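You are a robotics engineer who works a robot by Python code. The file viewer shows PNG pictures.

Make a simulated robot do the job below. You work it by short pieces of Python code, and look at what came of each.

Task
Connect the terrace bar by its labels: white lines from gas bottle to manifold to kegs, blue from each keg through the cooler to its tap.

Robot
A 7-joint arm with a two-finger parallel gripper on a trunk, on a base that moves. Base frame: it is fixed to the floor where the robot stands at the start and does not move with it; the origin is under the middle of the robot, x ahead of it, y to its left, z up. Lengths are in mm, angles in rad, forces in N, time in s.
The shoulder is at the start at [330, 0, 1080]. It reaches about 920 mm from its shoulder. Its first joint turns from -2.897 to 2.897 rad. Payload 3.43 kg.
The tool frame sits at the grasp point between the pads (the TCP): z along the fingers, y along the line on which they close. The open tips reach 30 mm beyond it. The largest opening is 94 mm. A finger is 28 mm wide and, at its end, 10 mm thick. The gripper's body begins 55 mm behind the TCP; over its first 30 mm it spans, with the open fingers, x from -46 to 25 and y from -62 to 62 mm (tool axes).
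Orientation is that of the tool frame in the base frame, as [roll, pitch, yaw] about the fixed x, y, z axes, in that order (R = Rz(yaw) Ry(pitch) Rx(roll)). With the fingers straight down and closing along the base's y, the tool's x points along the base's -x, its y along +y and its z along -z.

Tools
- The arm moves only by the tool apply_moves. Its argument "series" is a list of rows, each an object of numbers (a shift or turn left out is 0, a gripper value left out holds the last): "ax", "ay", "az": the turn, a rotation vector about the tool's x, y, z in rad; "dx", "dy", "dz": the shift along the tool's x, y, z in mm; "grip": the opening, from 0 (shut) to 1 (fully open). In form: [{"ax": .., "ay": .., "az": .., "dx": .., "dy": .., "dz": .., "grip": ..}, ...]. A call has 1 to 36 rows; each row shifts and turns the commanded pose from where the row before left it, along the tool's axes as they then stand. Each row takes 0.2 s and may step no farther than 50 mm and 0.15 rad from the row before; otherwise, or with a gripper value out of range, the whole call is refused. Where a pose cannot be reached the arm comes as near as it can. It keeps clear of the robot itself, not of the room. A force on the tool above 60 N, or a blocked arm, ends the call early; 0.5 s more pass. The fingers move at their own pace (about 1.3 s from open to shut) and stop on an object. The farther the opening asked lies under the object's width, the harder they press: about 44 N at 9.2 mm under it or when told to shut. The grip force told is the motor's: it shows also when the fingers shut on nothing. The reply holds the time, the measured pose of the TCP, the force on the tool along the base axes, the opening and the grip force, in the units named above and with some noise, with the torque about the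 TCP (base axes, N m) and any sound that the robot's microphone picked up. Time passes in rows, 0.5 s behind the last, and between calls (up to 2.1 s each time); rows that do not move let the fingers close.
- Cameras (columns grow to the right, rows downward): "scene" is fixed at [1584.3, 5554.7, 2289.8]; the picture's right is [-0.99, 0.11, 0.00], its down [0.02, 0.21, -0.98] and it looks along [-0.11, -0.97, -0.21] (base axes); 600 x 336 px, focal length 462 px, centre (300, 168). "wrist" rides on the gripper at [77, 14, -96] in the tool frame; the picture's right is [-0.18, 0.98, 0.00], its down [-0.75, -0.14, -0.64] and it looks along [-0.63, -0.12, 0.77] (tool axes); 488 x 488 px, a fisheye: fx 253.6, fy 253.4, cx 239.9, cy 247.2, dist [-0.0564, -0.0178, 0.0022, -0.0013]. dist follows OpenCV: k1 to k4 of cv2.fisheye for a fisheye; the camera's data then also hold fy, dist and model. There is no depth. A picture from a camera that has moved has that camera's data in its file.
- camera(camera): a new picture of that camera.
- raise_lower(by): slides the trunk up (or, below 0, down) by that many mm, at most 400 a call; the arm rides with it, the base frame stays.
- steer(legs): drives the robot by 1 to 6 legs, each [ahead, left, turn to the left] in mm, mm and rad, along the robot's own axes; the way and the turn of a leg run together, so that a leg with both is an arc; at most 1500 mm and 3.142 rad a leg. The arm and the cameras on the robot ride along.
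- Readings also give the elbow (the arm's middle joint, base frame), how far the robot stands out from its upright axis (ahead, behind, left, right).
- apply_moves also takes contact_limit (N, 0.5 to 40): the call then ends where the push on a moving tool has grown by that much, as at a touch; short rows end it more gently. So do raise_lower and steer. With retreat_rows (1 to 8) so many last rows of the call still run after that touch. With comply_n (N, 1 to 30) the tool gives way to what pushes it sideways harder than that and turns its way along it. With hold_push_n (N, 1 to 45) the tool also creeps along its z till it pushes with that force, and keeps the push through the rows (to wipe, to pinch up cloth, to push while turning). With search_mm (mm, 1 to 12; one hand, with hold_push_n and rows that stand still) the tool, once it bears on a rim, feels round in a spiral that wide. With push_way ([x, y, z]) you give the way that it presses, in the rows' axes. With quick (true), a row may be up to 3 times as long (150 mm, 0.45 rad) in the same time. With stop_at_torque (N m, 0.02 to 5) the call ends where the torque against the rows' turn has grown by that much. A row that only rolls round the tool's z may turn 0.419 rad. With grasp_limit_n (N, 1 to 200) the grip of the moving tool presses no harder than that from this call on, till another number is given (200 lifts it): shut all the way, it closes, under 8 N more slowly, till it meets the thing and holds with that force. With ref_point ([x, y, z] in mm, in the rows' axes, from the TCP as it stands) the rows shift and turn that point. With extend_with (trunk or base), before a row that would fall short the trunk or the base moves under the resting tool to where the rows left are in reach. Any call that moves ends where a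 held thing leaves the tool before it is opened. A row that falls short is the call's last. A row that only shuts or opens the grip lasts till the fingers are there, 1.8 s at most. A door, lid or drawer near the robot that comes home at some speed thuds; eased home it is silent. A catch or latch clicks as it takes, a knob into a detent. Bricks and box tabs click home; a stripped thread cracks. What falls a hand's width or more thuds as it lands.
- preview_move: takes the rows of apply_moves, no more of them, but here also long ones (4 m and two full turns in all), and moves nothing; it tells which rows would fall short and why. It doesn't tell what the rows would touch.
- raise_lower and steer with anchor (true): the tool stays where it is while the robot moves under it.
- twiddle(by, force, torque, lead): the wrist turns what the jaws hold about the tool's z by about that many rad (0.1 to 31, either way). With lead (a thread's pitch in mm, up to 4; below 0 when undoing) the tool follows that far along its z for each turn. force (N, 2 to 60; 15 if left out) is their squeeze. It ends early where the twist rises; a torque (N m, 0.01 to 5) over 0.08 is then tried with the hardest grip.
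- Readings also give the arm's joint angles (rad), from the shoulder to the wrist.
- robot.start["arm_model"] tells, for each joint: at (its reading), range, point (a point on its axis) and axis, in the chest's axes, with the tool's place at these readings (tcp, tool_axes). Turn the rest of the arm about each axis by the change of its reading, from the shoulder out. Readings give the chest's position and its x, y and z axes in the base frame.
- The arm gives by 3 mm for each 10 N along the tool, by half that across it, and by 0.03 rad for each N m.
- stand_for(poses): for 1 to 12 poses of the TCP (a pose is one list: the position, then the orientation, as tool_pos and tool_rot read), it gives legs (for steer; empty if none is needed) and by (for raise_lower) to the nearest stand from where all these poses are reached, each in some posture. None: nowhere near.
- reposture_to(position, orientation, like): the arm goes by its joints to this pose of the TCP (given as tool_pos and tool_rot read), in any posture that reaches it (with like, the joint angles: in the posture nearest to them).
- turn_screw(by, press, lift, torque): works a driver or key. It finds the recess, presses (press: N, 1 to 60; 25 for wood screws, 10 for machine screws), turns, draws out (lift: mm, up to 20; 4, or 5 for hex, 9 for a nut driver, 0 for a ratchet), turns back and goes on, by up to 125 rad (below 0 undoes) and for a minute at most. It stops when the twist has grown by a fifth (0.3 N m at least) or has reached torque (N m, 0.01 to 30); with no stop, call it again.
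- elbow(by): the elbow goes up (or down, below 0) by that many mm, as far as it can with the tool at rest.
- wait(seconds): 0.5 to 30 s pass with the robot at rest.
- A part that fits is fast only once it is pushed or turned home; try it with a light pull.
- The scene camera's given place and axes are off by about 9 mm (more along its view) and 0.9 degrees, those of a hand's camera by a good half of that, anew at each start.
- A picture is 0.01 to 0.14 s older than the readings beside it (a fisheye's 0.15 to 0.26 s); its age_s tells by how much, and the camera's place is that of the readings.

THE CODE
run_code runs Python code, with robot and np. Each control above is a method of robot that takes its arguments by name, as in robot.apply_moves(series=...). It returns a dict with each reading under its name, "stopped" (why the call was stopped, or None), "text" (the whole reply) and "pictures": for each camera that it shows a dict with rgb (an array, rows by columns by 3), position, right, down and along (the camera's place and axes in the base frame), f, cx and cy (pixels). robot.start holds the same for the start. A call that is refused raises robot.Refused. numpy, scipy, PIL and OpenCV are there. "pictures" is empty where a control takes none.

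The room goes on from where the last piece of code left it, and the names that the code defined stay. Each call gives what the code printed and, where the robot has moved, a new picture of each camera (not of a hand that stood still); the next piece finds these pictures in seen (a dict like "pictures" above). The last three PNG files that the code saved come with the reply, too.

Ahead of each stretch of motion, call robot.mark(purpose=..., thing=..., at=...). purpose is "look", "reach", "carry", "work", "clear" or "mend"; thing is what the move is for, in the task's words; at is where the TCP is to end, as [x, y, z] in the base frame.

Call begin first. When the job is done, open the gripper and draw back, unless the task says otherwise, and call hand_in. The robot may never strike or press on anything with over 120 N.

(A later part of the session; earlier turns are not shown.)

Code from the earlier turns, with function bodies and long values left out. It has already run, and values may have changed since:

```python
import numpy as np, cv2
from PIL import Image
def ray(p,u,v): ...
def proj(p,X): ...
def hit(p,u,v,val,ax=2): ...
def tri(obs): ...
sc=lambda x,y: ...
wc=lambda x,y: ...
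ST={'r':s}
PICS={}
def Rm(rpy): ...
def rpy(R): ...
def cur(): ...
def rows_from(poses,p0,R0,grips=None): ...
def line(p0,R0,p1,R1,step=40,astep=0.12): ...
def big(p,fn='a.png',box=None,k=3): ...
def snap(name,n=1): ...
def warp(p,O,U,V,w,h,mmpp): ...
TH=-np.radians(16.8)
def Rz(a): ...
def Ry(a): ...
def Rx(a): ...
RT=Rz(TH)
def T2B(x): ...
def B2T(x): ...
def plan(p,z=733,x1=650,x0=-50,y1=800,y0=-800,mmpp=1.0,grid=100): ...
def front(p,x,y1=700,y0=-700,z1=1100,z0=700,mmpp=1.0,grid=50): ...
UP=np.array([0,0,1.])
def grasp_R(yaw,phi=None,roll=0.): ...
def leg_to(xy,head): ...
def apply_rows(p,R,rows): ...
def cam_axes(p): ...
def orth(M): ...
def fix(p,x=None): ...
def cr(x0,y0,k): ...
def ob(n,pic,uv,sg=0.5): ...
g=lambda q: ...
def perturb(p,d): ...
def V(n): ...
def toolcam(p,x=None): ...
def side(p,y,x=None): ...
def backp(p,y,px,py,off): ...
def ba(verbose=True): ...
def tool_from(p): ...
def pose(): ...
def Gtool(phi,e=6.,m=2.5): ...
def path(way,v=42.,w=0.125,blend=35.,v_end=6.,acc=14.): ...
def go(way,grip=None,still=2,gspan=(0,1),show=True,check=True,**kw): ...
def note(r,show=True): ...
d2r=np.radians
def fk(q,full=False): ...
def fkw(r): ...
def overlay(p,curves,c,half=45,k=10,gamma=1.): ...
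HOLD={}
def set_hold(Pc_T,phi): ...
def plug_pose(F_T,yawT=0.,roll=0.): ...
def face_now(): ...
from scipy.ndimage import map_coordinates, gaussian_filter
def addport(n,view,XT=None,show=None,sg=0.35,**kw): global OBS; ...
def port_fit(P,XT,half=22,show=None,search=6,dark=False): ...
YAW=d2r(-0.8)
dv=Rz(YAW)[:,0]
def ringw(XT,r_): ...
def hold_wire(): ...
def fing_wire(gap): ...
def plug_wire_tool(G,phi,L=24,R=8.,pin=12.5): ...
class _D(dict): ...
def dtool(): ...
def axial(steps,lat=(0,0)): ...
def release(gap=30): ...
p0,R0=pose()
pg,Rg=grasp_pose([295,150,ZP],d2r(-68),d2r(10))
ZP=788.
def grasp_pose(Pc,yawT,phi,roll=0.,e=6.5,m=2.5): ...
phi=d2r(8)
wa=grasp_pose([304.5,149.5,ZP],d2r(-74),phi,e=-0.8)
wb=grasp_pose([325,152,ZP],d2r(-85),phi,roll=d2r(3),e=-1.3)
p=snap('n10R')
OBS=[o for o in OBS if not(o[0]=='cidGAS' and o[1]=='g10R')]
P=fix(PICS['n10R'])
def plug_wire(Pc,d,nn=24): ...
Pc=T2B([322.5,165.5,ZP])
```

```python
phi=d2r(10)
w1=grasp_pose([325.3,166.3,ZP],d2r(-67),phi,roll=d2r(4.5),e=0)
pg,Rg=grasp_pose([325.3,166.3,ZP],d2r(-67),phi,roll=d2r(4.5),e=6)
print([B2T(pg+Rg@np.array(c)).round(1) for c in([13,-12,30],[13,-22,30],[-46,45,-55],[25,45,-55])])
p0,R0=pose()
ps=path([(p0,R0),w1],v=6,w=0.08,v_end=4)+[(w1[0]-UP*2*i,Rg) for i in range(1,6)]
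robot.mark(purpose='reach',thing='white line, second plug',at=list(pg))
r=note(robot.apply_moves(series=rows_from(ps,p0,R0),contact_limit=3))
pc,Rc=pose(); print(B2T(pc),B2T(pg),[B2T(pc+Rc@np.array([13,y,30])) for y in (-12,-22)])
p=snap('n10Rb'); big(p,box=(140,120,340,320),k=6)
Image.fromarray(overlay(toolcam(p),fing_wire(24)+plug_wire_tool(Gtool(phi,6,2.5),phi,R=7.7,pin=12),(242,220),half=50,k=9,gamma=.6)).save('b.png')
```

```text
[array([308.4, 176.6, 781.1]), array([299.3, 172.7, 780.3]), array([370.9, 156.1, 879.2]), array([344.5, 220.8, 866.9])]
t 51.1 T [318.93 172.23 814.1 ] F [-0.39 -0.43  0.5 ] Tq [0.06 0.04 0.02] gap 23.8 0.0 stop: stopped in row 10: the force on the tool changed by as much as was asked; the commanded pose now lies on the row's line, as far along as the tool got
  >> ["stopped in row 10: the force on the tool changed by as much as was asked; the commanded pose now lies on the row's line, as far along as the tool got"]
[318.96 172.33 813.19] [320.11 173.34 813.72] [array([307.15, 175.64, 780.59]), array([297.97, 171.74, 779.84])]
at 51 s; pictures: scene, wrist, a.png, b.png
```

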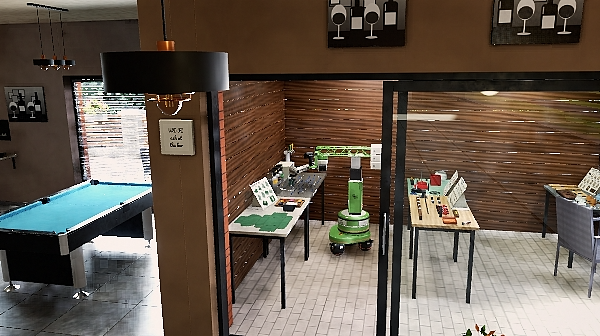

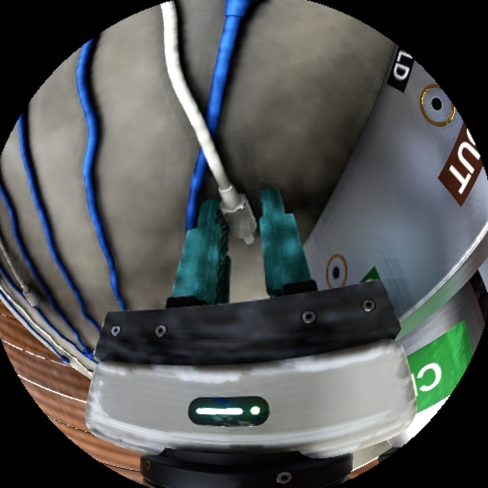

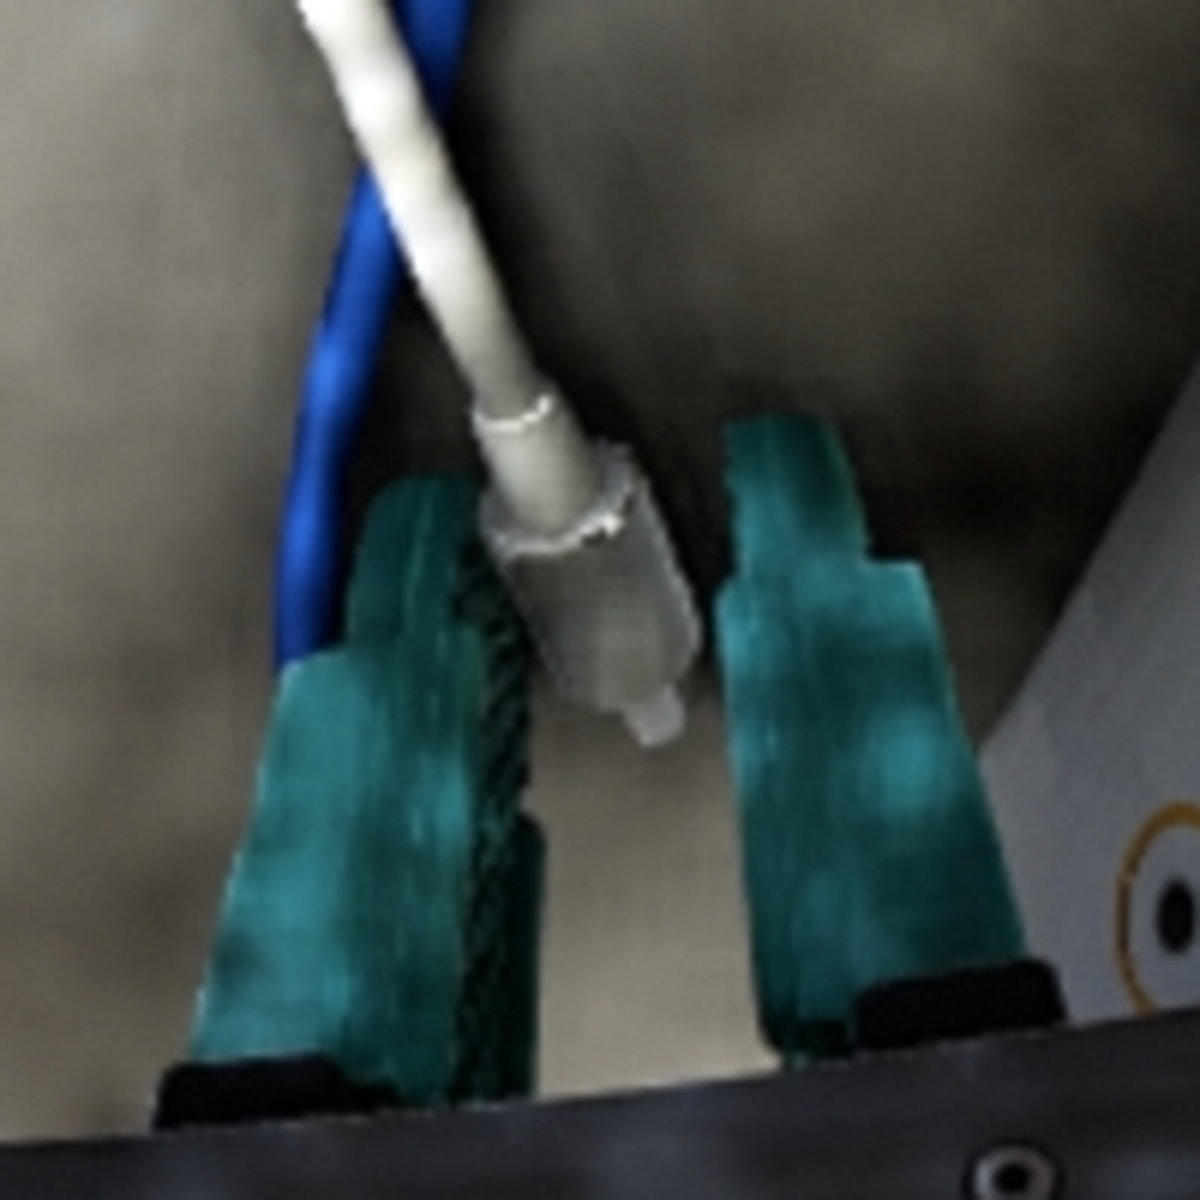

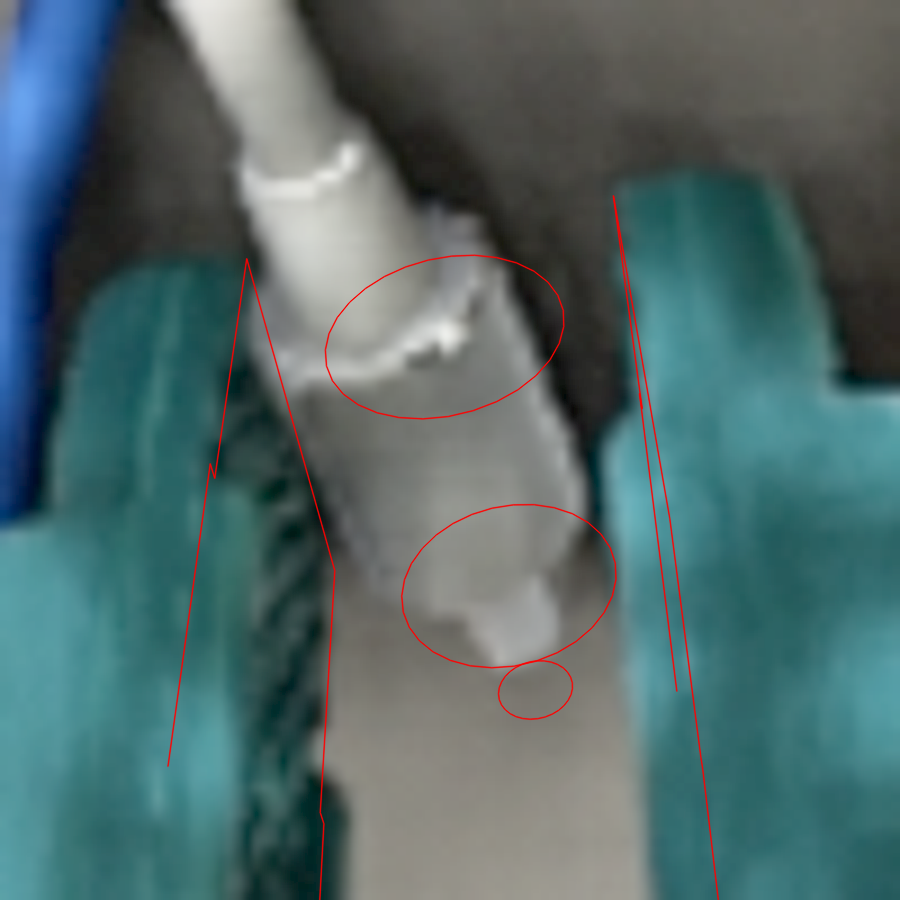

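```python
HOLD.update(G=Gtool(phi,6,2),phi=phi)
rows=axial([-3.2],(-0.5,0.2))+[{'dx':0.},{'grip':0.},{'dx':0.},{'dx':0.},{'dx':0.}]
r=note(robot.apply_moves(series=rows))
p=snap('h10R')
def show_hold(p,G=None,ph=None,gamma=.55,yaw=0):
    G=HOLD['G'] if G is None else G; ph=HOLD['phi'] if ph is None else ph
    w_=plug_wire_tool(G,ph,R=7.7,pin=12); d=np.array([-np.cos(ph),0,np.sin(ph)]); w_.append((w_[1]-(G-24*d))*4/7.7+G-36*d)
    return overlay(toolcam(p),w_,(240,220),half=40,k=9,gamma=gamma)
Image.fromarray(show_hold(p)).save('a.png')
```

```text
t 52.9 T [316.81 176.5  812.6 ] F [-0.94  0.34  0.4 ] Tq [0.02 0.03 0.03] gap 14.4 44.1 stop: None
  >> ['mean force: [-0.17, 0.01, 0.52]']
at 53 s; pictures: scene, wrist, a.png
```

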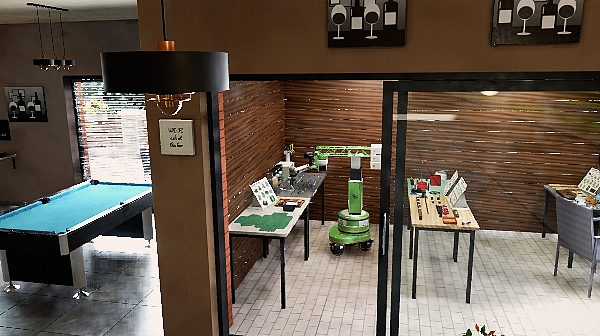

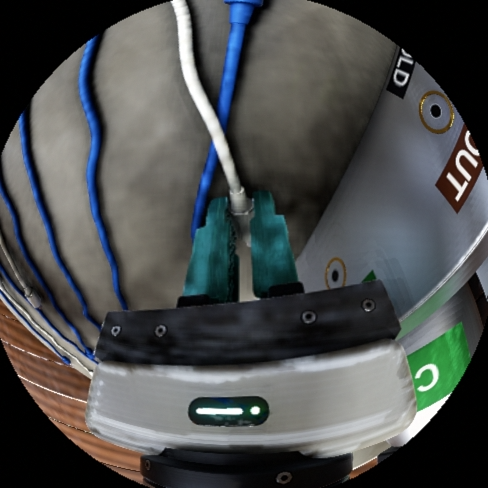

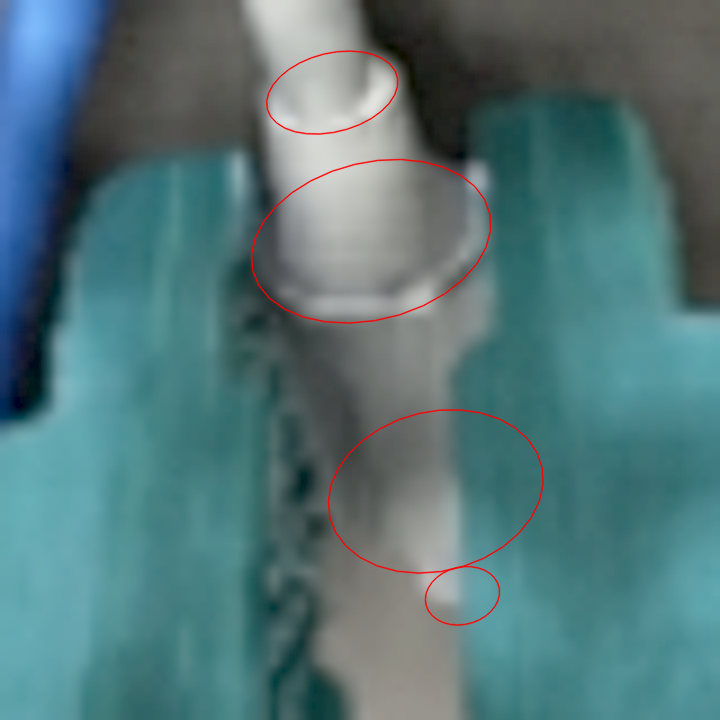

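```python
HOLD.update(G=Gtool(phi,5.7,1.7),phi=d2r(10.5))
robot.mark(purpose='carry',thing='white line to the gas bottle',at=list(plug_pose([460,585,1002],YAW)[0]))
r=note(robot.raise_lower(by=120)); print(face_now())
go([plug_pose([335,330,985],d2r(-40)),plug_pose([385,480,1005],d2r(-8)),plug_pose([410,532,1005],YAW)],still=4)
p=snap('c10R'); big(p)
Image.fromarray(show_hold(p)).save('b.png')
```

```text
t 54.9 T [316.61 175.08 932.4 ] F [-0.68 -0.52 -0.8 ] Tq [-0.01 -0.03 -0.01] gap 14.4 44.1 stop: None
[326.12 157.41 908.46]
  >> ['mean force: [0.37, -0.28, 0.06]']
t 58.3 rows 17 T [ 391.79  533.53 1029.98] err [ 1.73  1.26 -0.95] [ 5. -2. -6.] F [-0.11  0.7  -1.2 ] gap 14.4 stop None q [0.422, 1.604, -1.539, 1.953, 1.431, -1.583, 1.571] elbow [ 248.  208. 1215.]
at 58 s; pictures: scene, wrist, a.png, b.png
```

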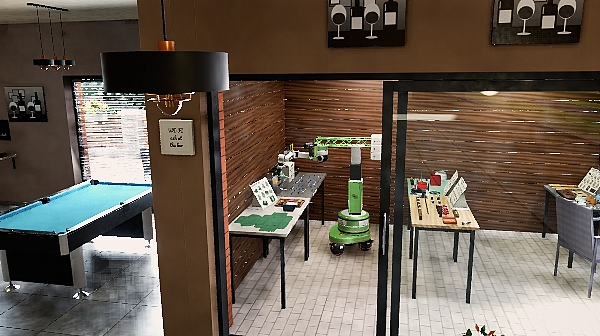

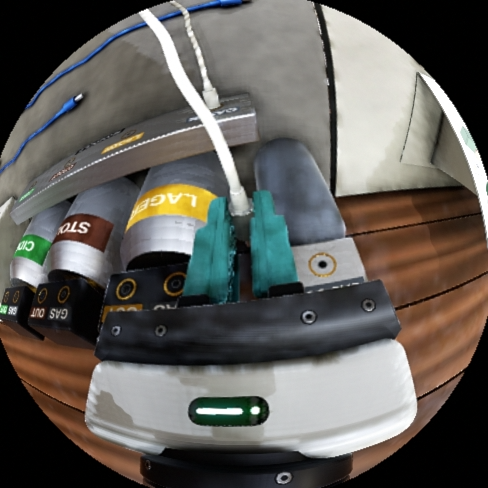

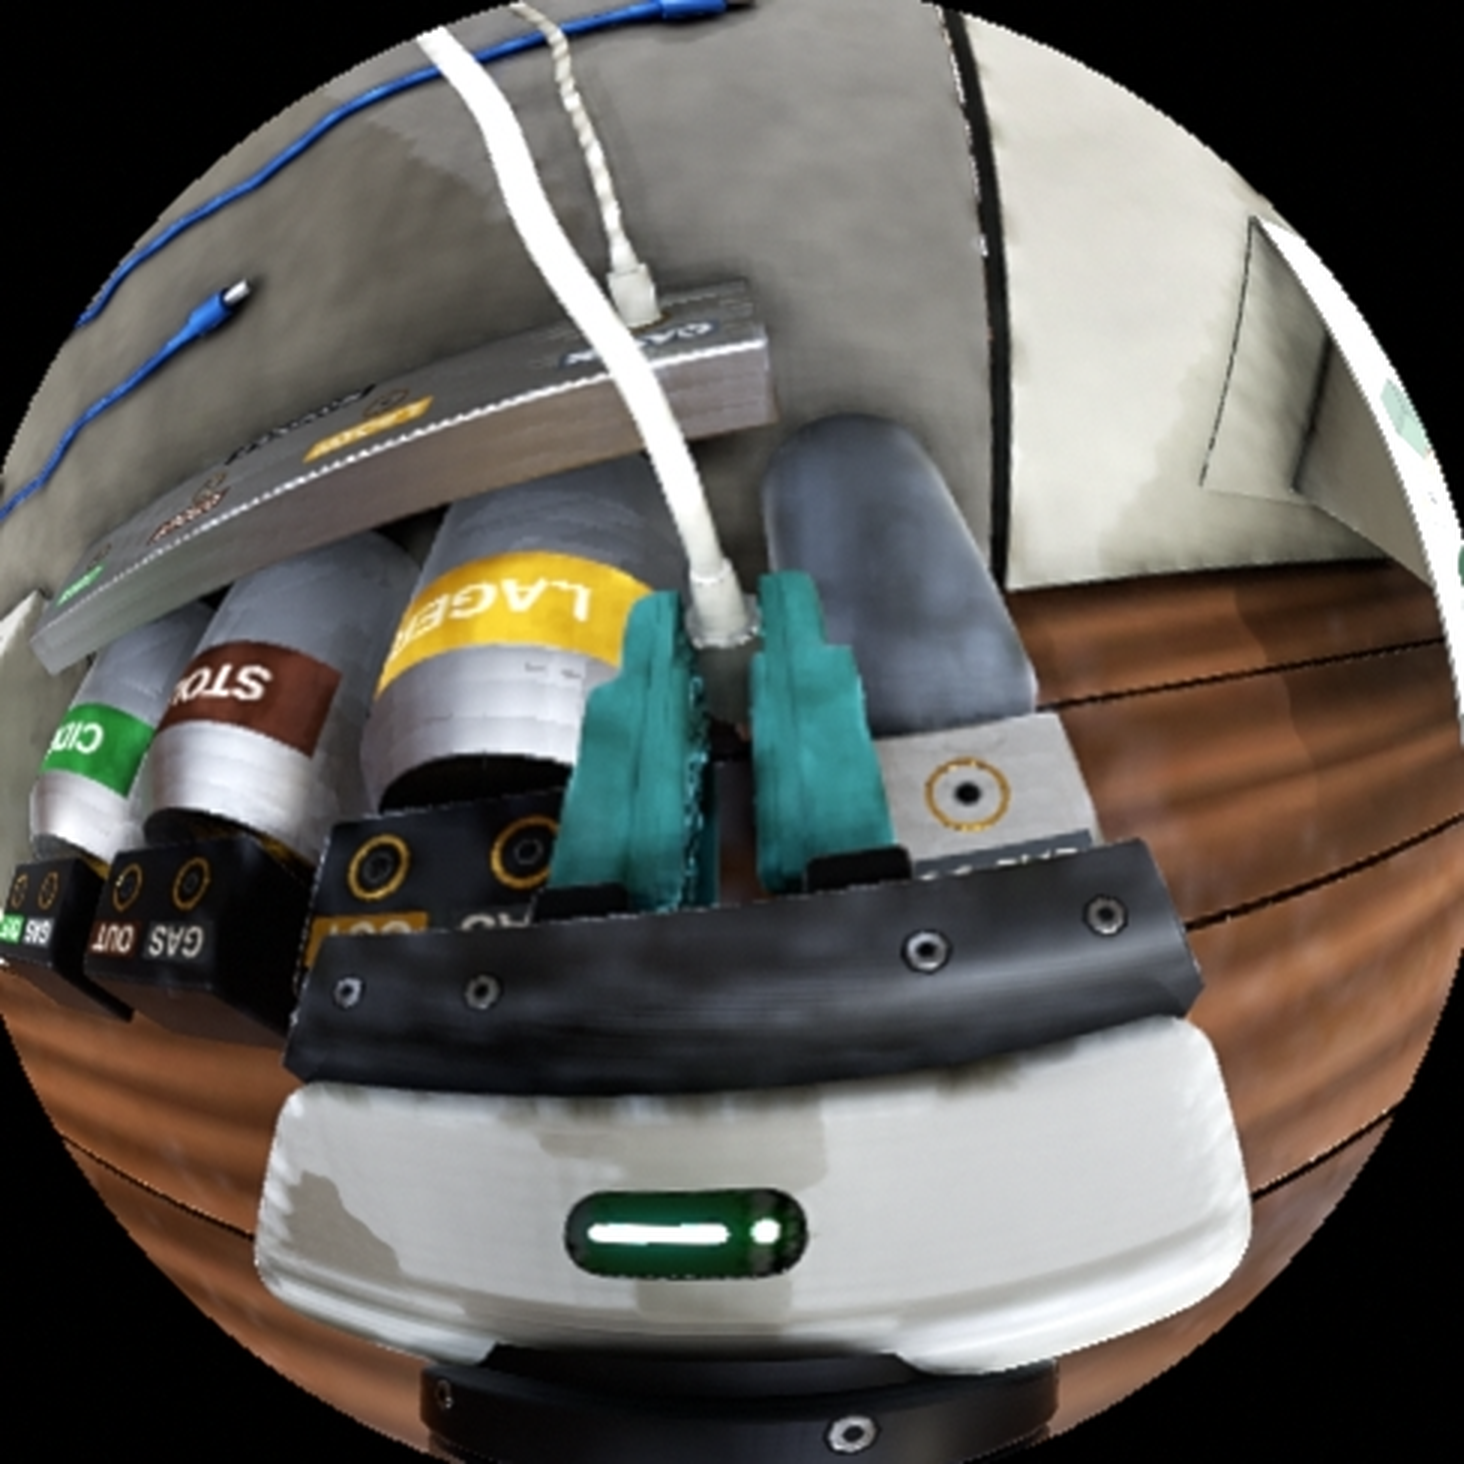

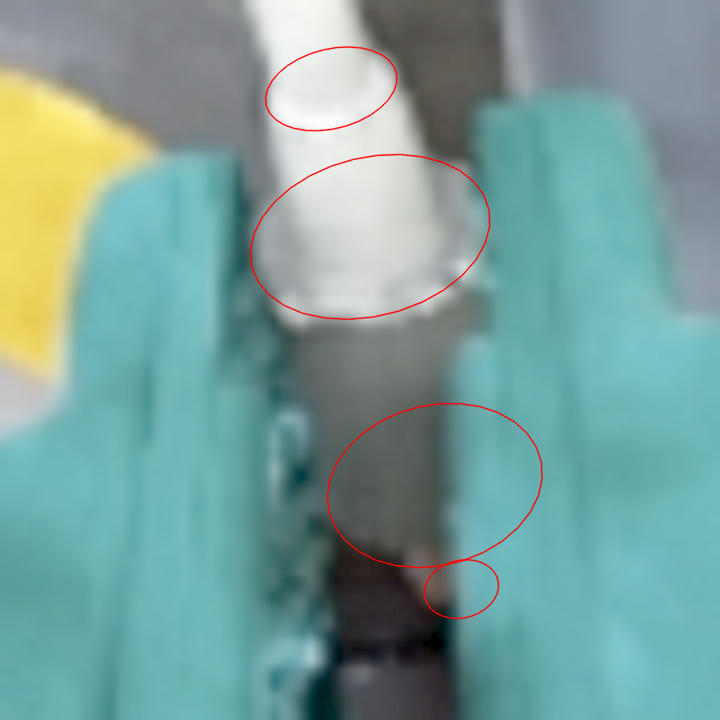

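```python
def port_fit(P,XT,half=22,show=None,search=6,dark=False):
    m=0.25;n=int(2*half/m)+1;c=n//2
    im=warp(P,T2B([XT[0],XT[1]+half,XT[2]+half]),-RT[:,1],[0,0,-1],n,n,m).astype(float)
    gr=gaussian_filter(im.mean(2),1); br=gaussian_filter(np.clip(np.minimum(im[...,0]-im[...,2],2*(im[...,1]-im[...,2]))/(im.sum(2)/3+60),0,2),1.5); t=np.linspace(0,2*np.pi,72,endpoint=False)
    circ=lambda I,a,b,q:map_coordinates(I,[c+(b+q*np.sin(t))/m,c+(a+q*np.cos(t))/m],order=1,mode='nearest')
    def ring(a,b,r_): return np.mean(np.tanh((circ(br,a,b,r_)-0.5*(circ(br,a,b,r_-3)+circ(br,a,b,r_+3)))/0.8))
    def hole(a,b): return (circ(gr,a,b,5.5).mean()+circ(gr,a,b,4.5).mean()-circ(gr,a,b,1.5).mean()-circ(gr,a,b,2.7).mean())/(2*gr.mean())
    from scipy.optimize import minimize
    gs=np.arange(-search,search+.1,1)
    if dark:
        b0=max((ring(a,b,10.5),a,b,10.5) for a in gs for b in gs); x0=np.array(b0[1:])
        o=minimize(lambda z:-ring(*z),x0,method='Nelder-Mead',options=dict(xatol=.02,fatol=1e-6,initial_simplex=np.vstack([x0,x0+np.eye(3)*.7]))); a,b,r_=o.x
    else:
        b0=max((hole(a,b)+2*ring(a,b,10.5),a,b) for a in gs for b in gs); x0=np.array(b0[1:])
        o=minimize(lambda z:-hole(*z),x0,method='Nelder-Mead',options=dict(xatol=.02,fatol=1e-6,initial_simplex=np.vstack([x0,x0+np.eye(2)*.7]))); a,b=o.x
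        r_=max((ring(a,b,q),q) for q in np.arange(8,14,.05))[1]
    X=np.array([XT[0],XT[1]-a,XT[2]-b])
    if show is not None:
        v=cv2.resize(np.clip(255*(np.clip(im,0,255)/255)**.7,0,255).astype(np.uint8),None,fx=2,fy=2,interpolation=cv2.INTER_CUBIC)
        cc=(int((c+a/m+.5)*2*16-8),int((c+b/m+.5)*2*16-8)); cv2.circle(v,cc,int(r_/m*2*16),(255,0,0),1,cv2.LINE_AA,4); cv2.circle(v,cc,32,(255,0,0),-1,cv2.LINE_AA,4); show.append(v)
    return proj(P,T2B(X)),X,r_,-o.fun
def hitT(P,uv,X):
    d=ray(P,*uv); o=B2T(P['position']); dT=RT.T@d; return o+dT*(X-o[0])/dT[0]
def sheet(sh,fn='a.png',w=4):
    sh=sh+[np.zeros_like(sh[0])]*((-len(sh))%w); Image.fromarray(np.vstack([np.hstack(sh[i:i+w]) for i in range(0,len(sh),w)])).save(fn)
P=fix(PICS['c10R']); sh=[]
addport('bottle','c10R',hitT(P,wc(967,793),462),show=sh)
for n,uv in {'lagGAS':(528,850),'lagOUT':(379,866),'stoGAS':(190,883),'stoOUT':(126,886),'cidGAS':(48,888)}.items(): addport(n,'c10R',hitT(P,wc(*uv),460),show=sh,dark=True,search=3)
ob('stoGAS','v1',wc(1055,561)); ob('stoOUT','g10L',np.array(wc(199,1299))+[-.3,-.9]); ob('stoOUT','c10L',wc(297,1318)); ob('stoGAS','c10L',wc(398,1354),1); ob('cidGAS','c10L',wc(161,1251))
ob('mLAG','c10R',wc(385,406),1)
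sheet(sh,w=3)
x,DV,PT=ba(['bottle','lagGAS','lagOUT','stoGAS','stoOUT','cidGAS','mLAG'])
Image.fromarray(front(V('c10R'),460,y1=660,y0=200,z1=1060,z0=940,mmpp=0.3,grid=20)).save('b.png')
```

```text
bottle c10R [ 462.    583.93 1003.68] r 10.4 score 0.962
lagGAS c10R [ 460.    461.13 1001.84] r 10.04 score 0.366
lagOUT c10R [ 460.    407.7  1001.58] r 10.02 score 0.355
stoGAS c10R [ 460.    306.7  1001.29] r 10.31 score 0.191
stoOUT c10R [460.   245.68 999.7 ] r 10.71 score 0.123
cidGAS c10R [460.   137.49 998.76] r 10.24 score 0.052
cost 54.6 x [-0.0091, -0.0102, 0.0066, -0.3182, -1.5423, -5.1834] zp [788.15  13.37  29.4 ] fing [ 0.8  0.5  0.1 -1.   0.7 -0.6  1.   0.2 -0.8  0.5 -0.9 -1.2]
c10L [-0.9  0.5  0.9] [-0.8  1.3 -0.8]
c10R [0.  0.4 0.8] [-0.   0.3 -0.1]
g10L [ 0.6 -0.  -0.8] [ 0.5 -0.9 -0.2]
g10Lb [-0.2 -0.1 -0.2] [ 0.6 -1.6  0.3]
g10R [ 1.  -1.  -0.3] [0.6 1.4 0.1]
i10L [-0.3  0.2 -0.8] [-1.4  0.2  0.6]
start [ 0.4 -0.3  0.3] [0.8 1.  0.5]
v1 [10.3 19.8  3.5] [-3.7  1.3  1.8]
v2b [-0.6 -0.2 -1.4] [ 0.9 -1.6 -0.6]
v3 [ 1.4 -0.1  0.2] [-0.8 -0.   0. ]
bottle [ 462.5   584.44 1002.99] [('v1', [0.0, 0.1]), ('v2b', [-0.1, 0.3]), ('c10L', [-0.1, -0.1]), ('c10R', [0.0, -0.0])]
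cidGAS [ 455.1   151.74 1002.2 ] [('v1', [0.5, -0.0]), ('v3', [0.1, -0.2]), ('g10R', [-0.4, 0.2]), ('c10R', [0.3, 0.1]), ('c10L', [0.2, 0.2])]
lagGAS [ 460.22  461.33 1001.39] [('v1', [0.1, -0.2]), ('v2b', [-0.2, -0.1]), ('c10R', [0.0, -0.0])]
lagOUT [ 460.13  407.86 1001.25] [('v1', [0.4, 0.3]), ('v2b', [-0.2, -0.2]), ('c10R', [-0.0, 0.0])]
mLAG [379.19 394.51 823.65] [('v1', [-0.6, -0.0]), ('v2b', [0.0, -0.1]), ('v3', [0.1, 0.6]), ('c10L', [0.1, 0.1]), ('i10L', [-0.1, 0.0]), ('c10R', [-0.9, -1.3])]
stoGAS [ 460.33  306.1  1000.92] [('c10R', [-0.2, 0.1]), ('v1', [-0.1, -0.6]), ('c10L', [1.4, -0.2])]
stoOUT [ 456.55  252.85 1001.61] [('c10R', [0.2, -0.1]), ('g10L', [-0.1, 0.1]), ('c10L', [-0.3, 0.3])]
at 58 s; pictures: a.png, b.png
```

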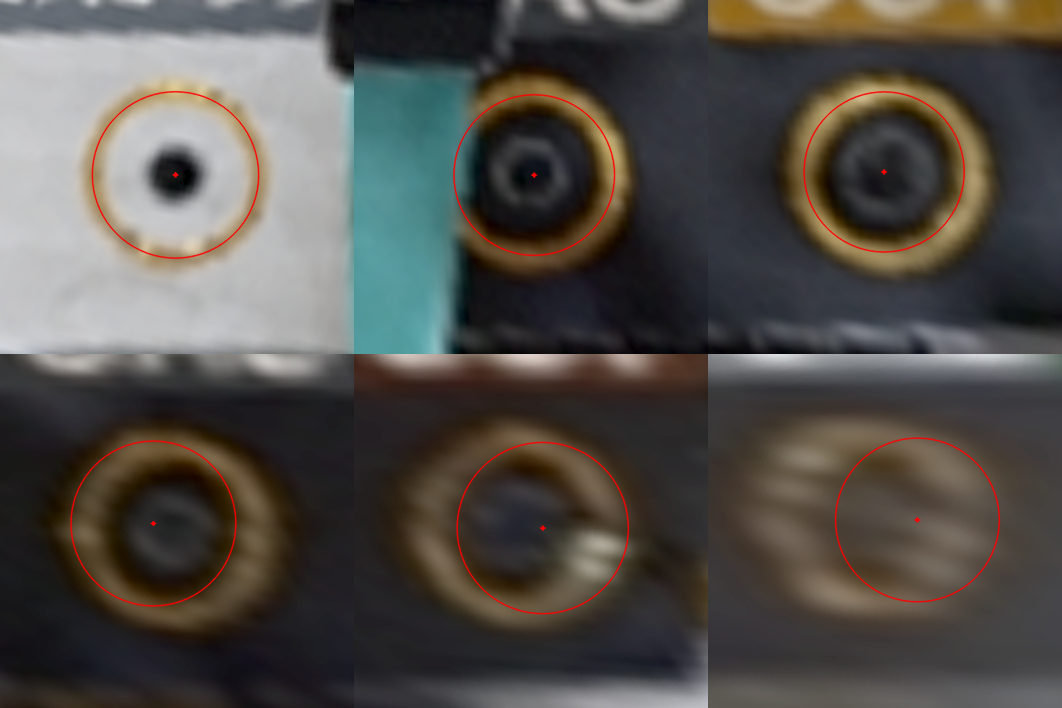

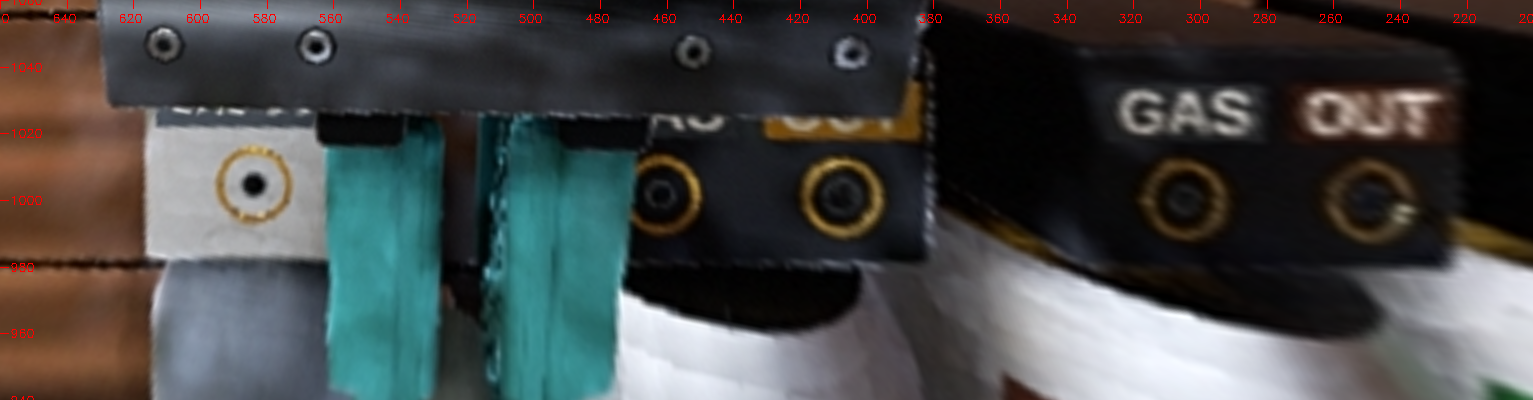

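```python
def port_now(n,view):
    "the port in the frame of the present readings, by the fit of this view"
    pv,Rv=tool_from(perturb(PICS[view],DV[view])); pc,Rc=tool_from(PICS[view]); return B2T(pc+Rc@(Rv.T@(PT[n]-pv)))
def lineup(XP,gap=21,via=()):
    tgt=plug_pose(XP-dv*gap,YAW); go(list(via)+[tgt],still=4,v=25)
    p=snap('i'); HOLD['port_tool']=tgt[1].T@(T2B(XP)-tgt[0])
    return p
def show_lineup(p,gamma=.55):
    d=dtool();u=np.array([-np.sin(HOLD['phi']),0,-np.cos(HOLD['phi'])]);t=np.linspace(0,2*np.pi,40);c=HOLD['port_tool']
    rg=lambda r_:c+r_*(np.cos(t)[:,None]*u+np.sin(t)[:,None]*np.array([0,1,0]))
    return overlay(toolcam(p),[rg(10.8),rg(3.4)]+plug_wire_tool(HOLD['G'],HOLD['phi'],R=7.7,pin=12)[::2],(244,245),half=30,k=12,gamma=gamma)
XP=port_now('bottle','c10R'); print(XP)
p=lineup(XP); Image.fromarray(show_lineup(p)).save('a.png')
```

```text
[ 462.69  584.05 1003.14]
  >> ['mean force: [0.28, -0.1, -0.27]']
t 60.0 rows 8 T [ 421.45  586.29 1029.1 ] err [-0.31  1.67  0.03] [-5.  3.  6.] F [0.48 0.14 0.5 ] gap 14.4 stop None q [0.255, 1.597, -1.543, 1.73, 1.421, -1.587, 1.504] elbow [ 261.  265. 1208.]
at 60 s; pictures: scene, wrist, a.png
```

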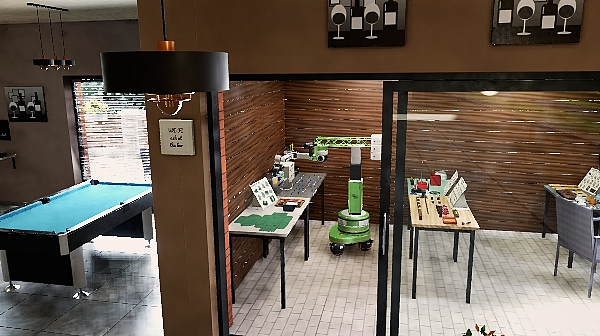

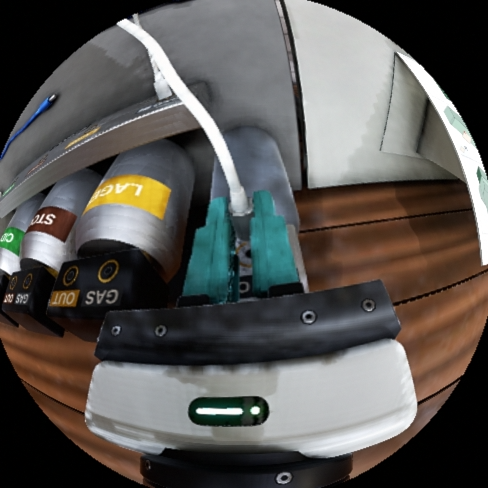

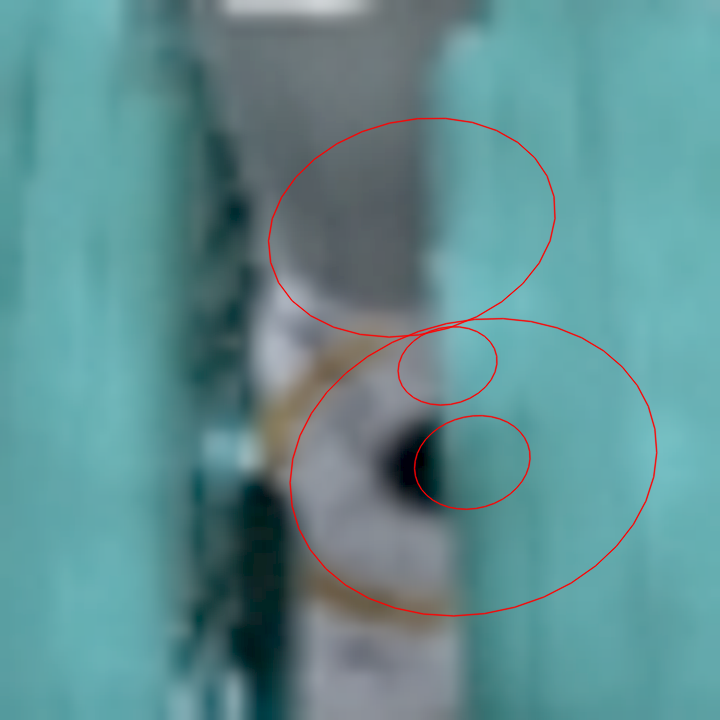

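```python
def tpos(r=None): return RT.T@np.array((r or ST['r'])['tool_pos'])
def insert(lat=(0,0),gap=21,thing=''):
    p0,R0=pose(); a=tpos()
    robot.mark(purpose='work',thing=thing,at=list(p0+R0@dtool()*gap))
    rows=axial([2.5,2.5,2.5,2.5,2,2,1.5],lat)
    r=note(robot.apply_moves(series=rows,contact_limit=8)); adv=(tpos()-a)@dv; print('advance',round(adv,1))
    HOLD['a']=a
    if r['stopped'] and adv<gap-10.5: print('MISS?'); return False
    return press()
def press(lim=20):
    r=note(robot.apply_moves(series=axial([1.5]*10),contact_limit=lim)); print('advance',(tpos()-HOLD['a']).round(1))
    if 'snap' not in r['text'] and 'click' not in r['text']: print('NO SNAP'); return False
    return pull()
def pull():
    b=tpos(); r=note(robot.apply_moves(series=axial([-1.2]*7),contact_limit=7)); back=(tpos()-b)@dv; print('pull moved',round(back,1))
    return bool(r['stopped']) and back>-2.5
ok=insert((-1.7,0.7),thing='white line into the gas bottle'); print(ok)
p=snap('k'); Image.fromarray(show_hold(p)).save('a.png')
```

```text
t 61.7 T [ 434.49  583.17 1031.3 ] F [-3.83  2.29  2.8 ] Tq [0.02 0.03 0.09] gap 14.4 44.2 stop: None
advance 13.0
t 64.4 T [ 441.88  583.94 1030.5 ] F [-2.29  1.71  2.4 ] Tq [ 0.01 -0.05 -0.05] gap 14.4 44.4 stop: stopped in row 10: the force on the tool changed by as much as was asked; the commanded pose now lies on the row's line, as far along as the tool got
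  >> ['heard: snap', "stopped in row 10: the force on the tool changed by as much as was asked; the commanded pose now lies on the row's line, as far along as the tool got"]
advance [20.4 -1.5  2.4]
t 66.0 T [ 441.53  583.73 1030.  ] F [1.59 3.72 0.5 ] Tq [-0.01 -0.03  0.06] gap 14.4 44.2 stop: stopped in row 5: the force on the tool changed by as much as was asked; the commanded pose now lies on the row's line, as far along as the tool got
  >> ["stopped in row 5: the force on the tool changed by as much as was asked; the commanded pose now lies on the row's line, as far along as the tool got"]
pull moved -0.4
True
at 66 s; pictures: scene, wrist, a.png
```

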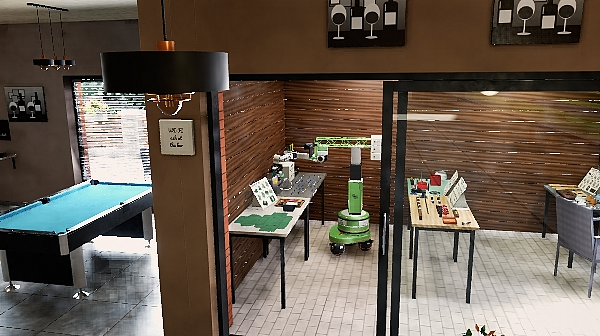

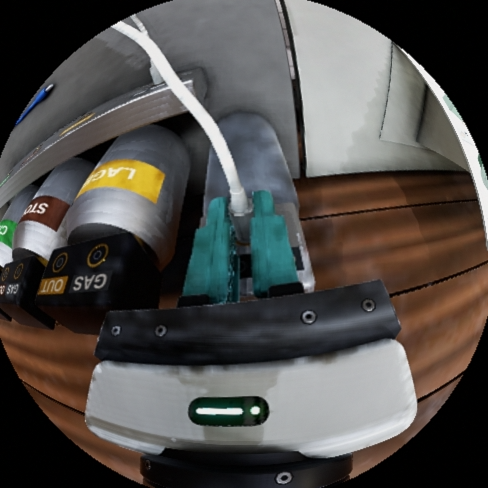

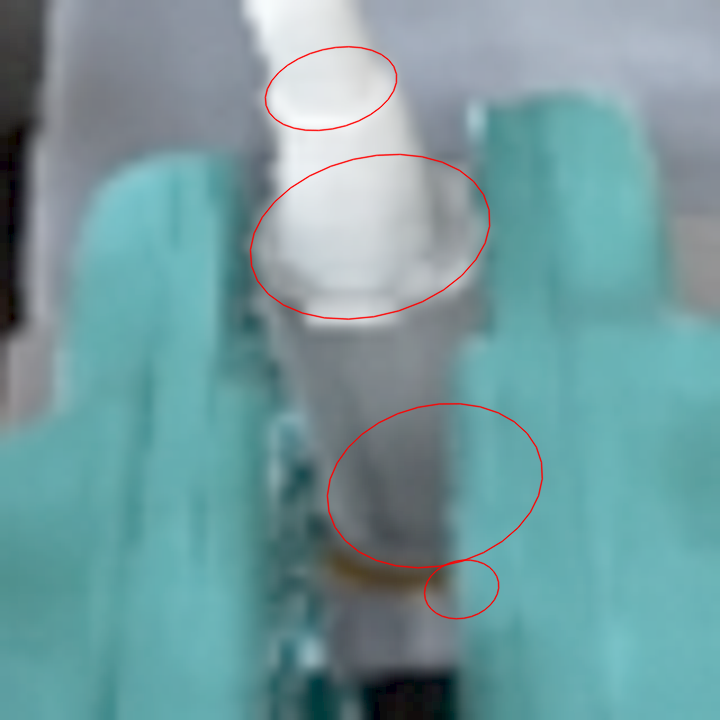

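```python
Image.fromarray(np.vstack([plan(V('v1'),z=ZP,x1=420,x0=60,y1=700,y0=-700,mmpp=0.8,grid=50),plan(V('start'),z=ZP,x1=300,x0=-40,y1=700,y0=-700,mmpp=0.8,grid=50)])).save('c.png')
P=V('v1'); L8=B2T(hit(P,*wc(652,219),ZP)); print(L8)
p0,R0=pose()
robot.mark(purpose='clear',thing='plug in the gas bottle',at=list(p0-R0[:,2]*45))
release()
phi=d2r(10)
pg,Rg=grasp_pose([L8[0],L8[1],ZP],d2r(90),phi)
robot.mark(purpose='reach',thing='second white line, left plug',at=list(pg))
go([(p0+UP*55-RT[:,0]*25,R0),(T2B([310,330,1060]),grasp_R(d2r(45)+TH,phi)),(pg-Rg[:,2]*60,Rg)],still=4,blend=30)
p=snap('g8L'); big(p)
Image.fromarray(plan(fix(p),z=ZP,x1=L8[0]+60,x0=L8[0]-60,y1=L8[1]+80,y0=L8[1]-80,mmpp=0.125,grid=10)).save('b.png')
```

```text
[271.72  17.07 788.  ]
  >> ['mean force: [1.1, 1.39, 0.92]']
  >> ['mean force: [-0.03, 0.27, -0.06]']
t 71.6 rows 24 T [271.99  -0.56 870.15] err [ 0.28  1.3  -2.24] [6. 3. 4.] F [ 0.37 -0.2   0.  ] gap 30.3 stop None q [1.585, 1.323, -1.695, 1.854, 1.471, -1.477, -1.272] elbow [ -68.  -46. 1107.]
at 72 s; pictures: scene, wrist, c.png, a.png, b.png
```

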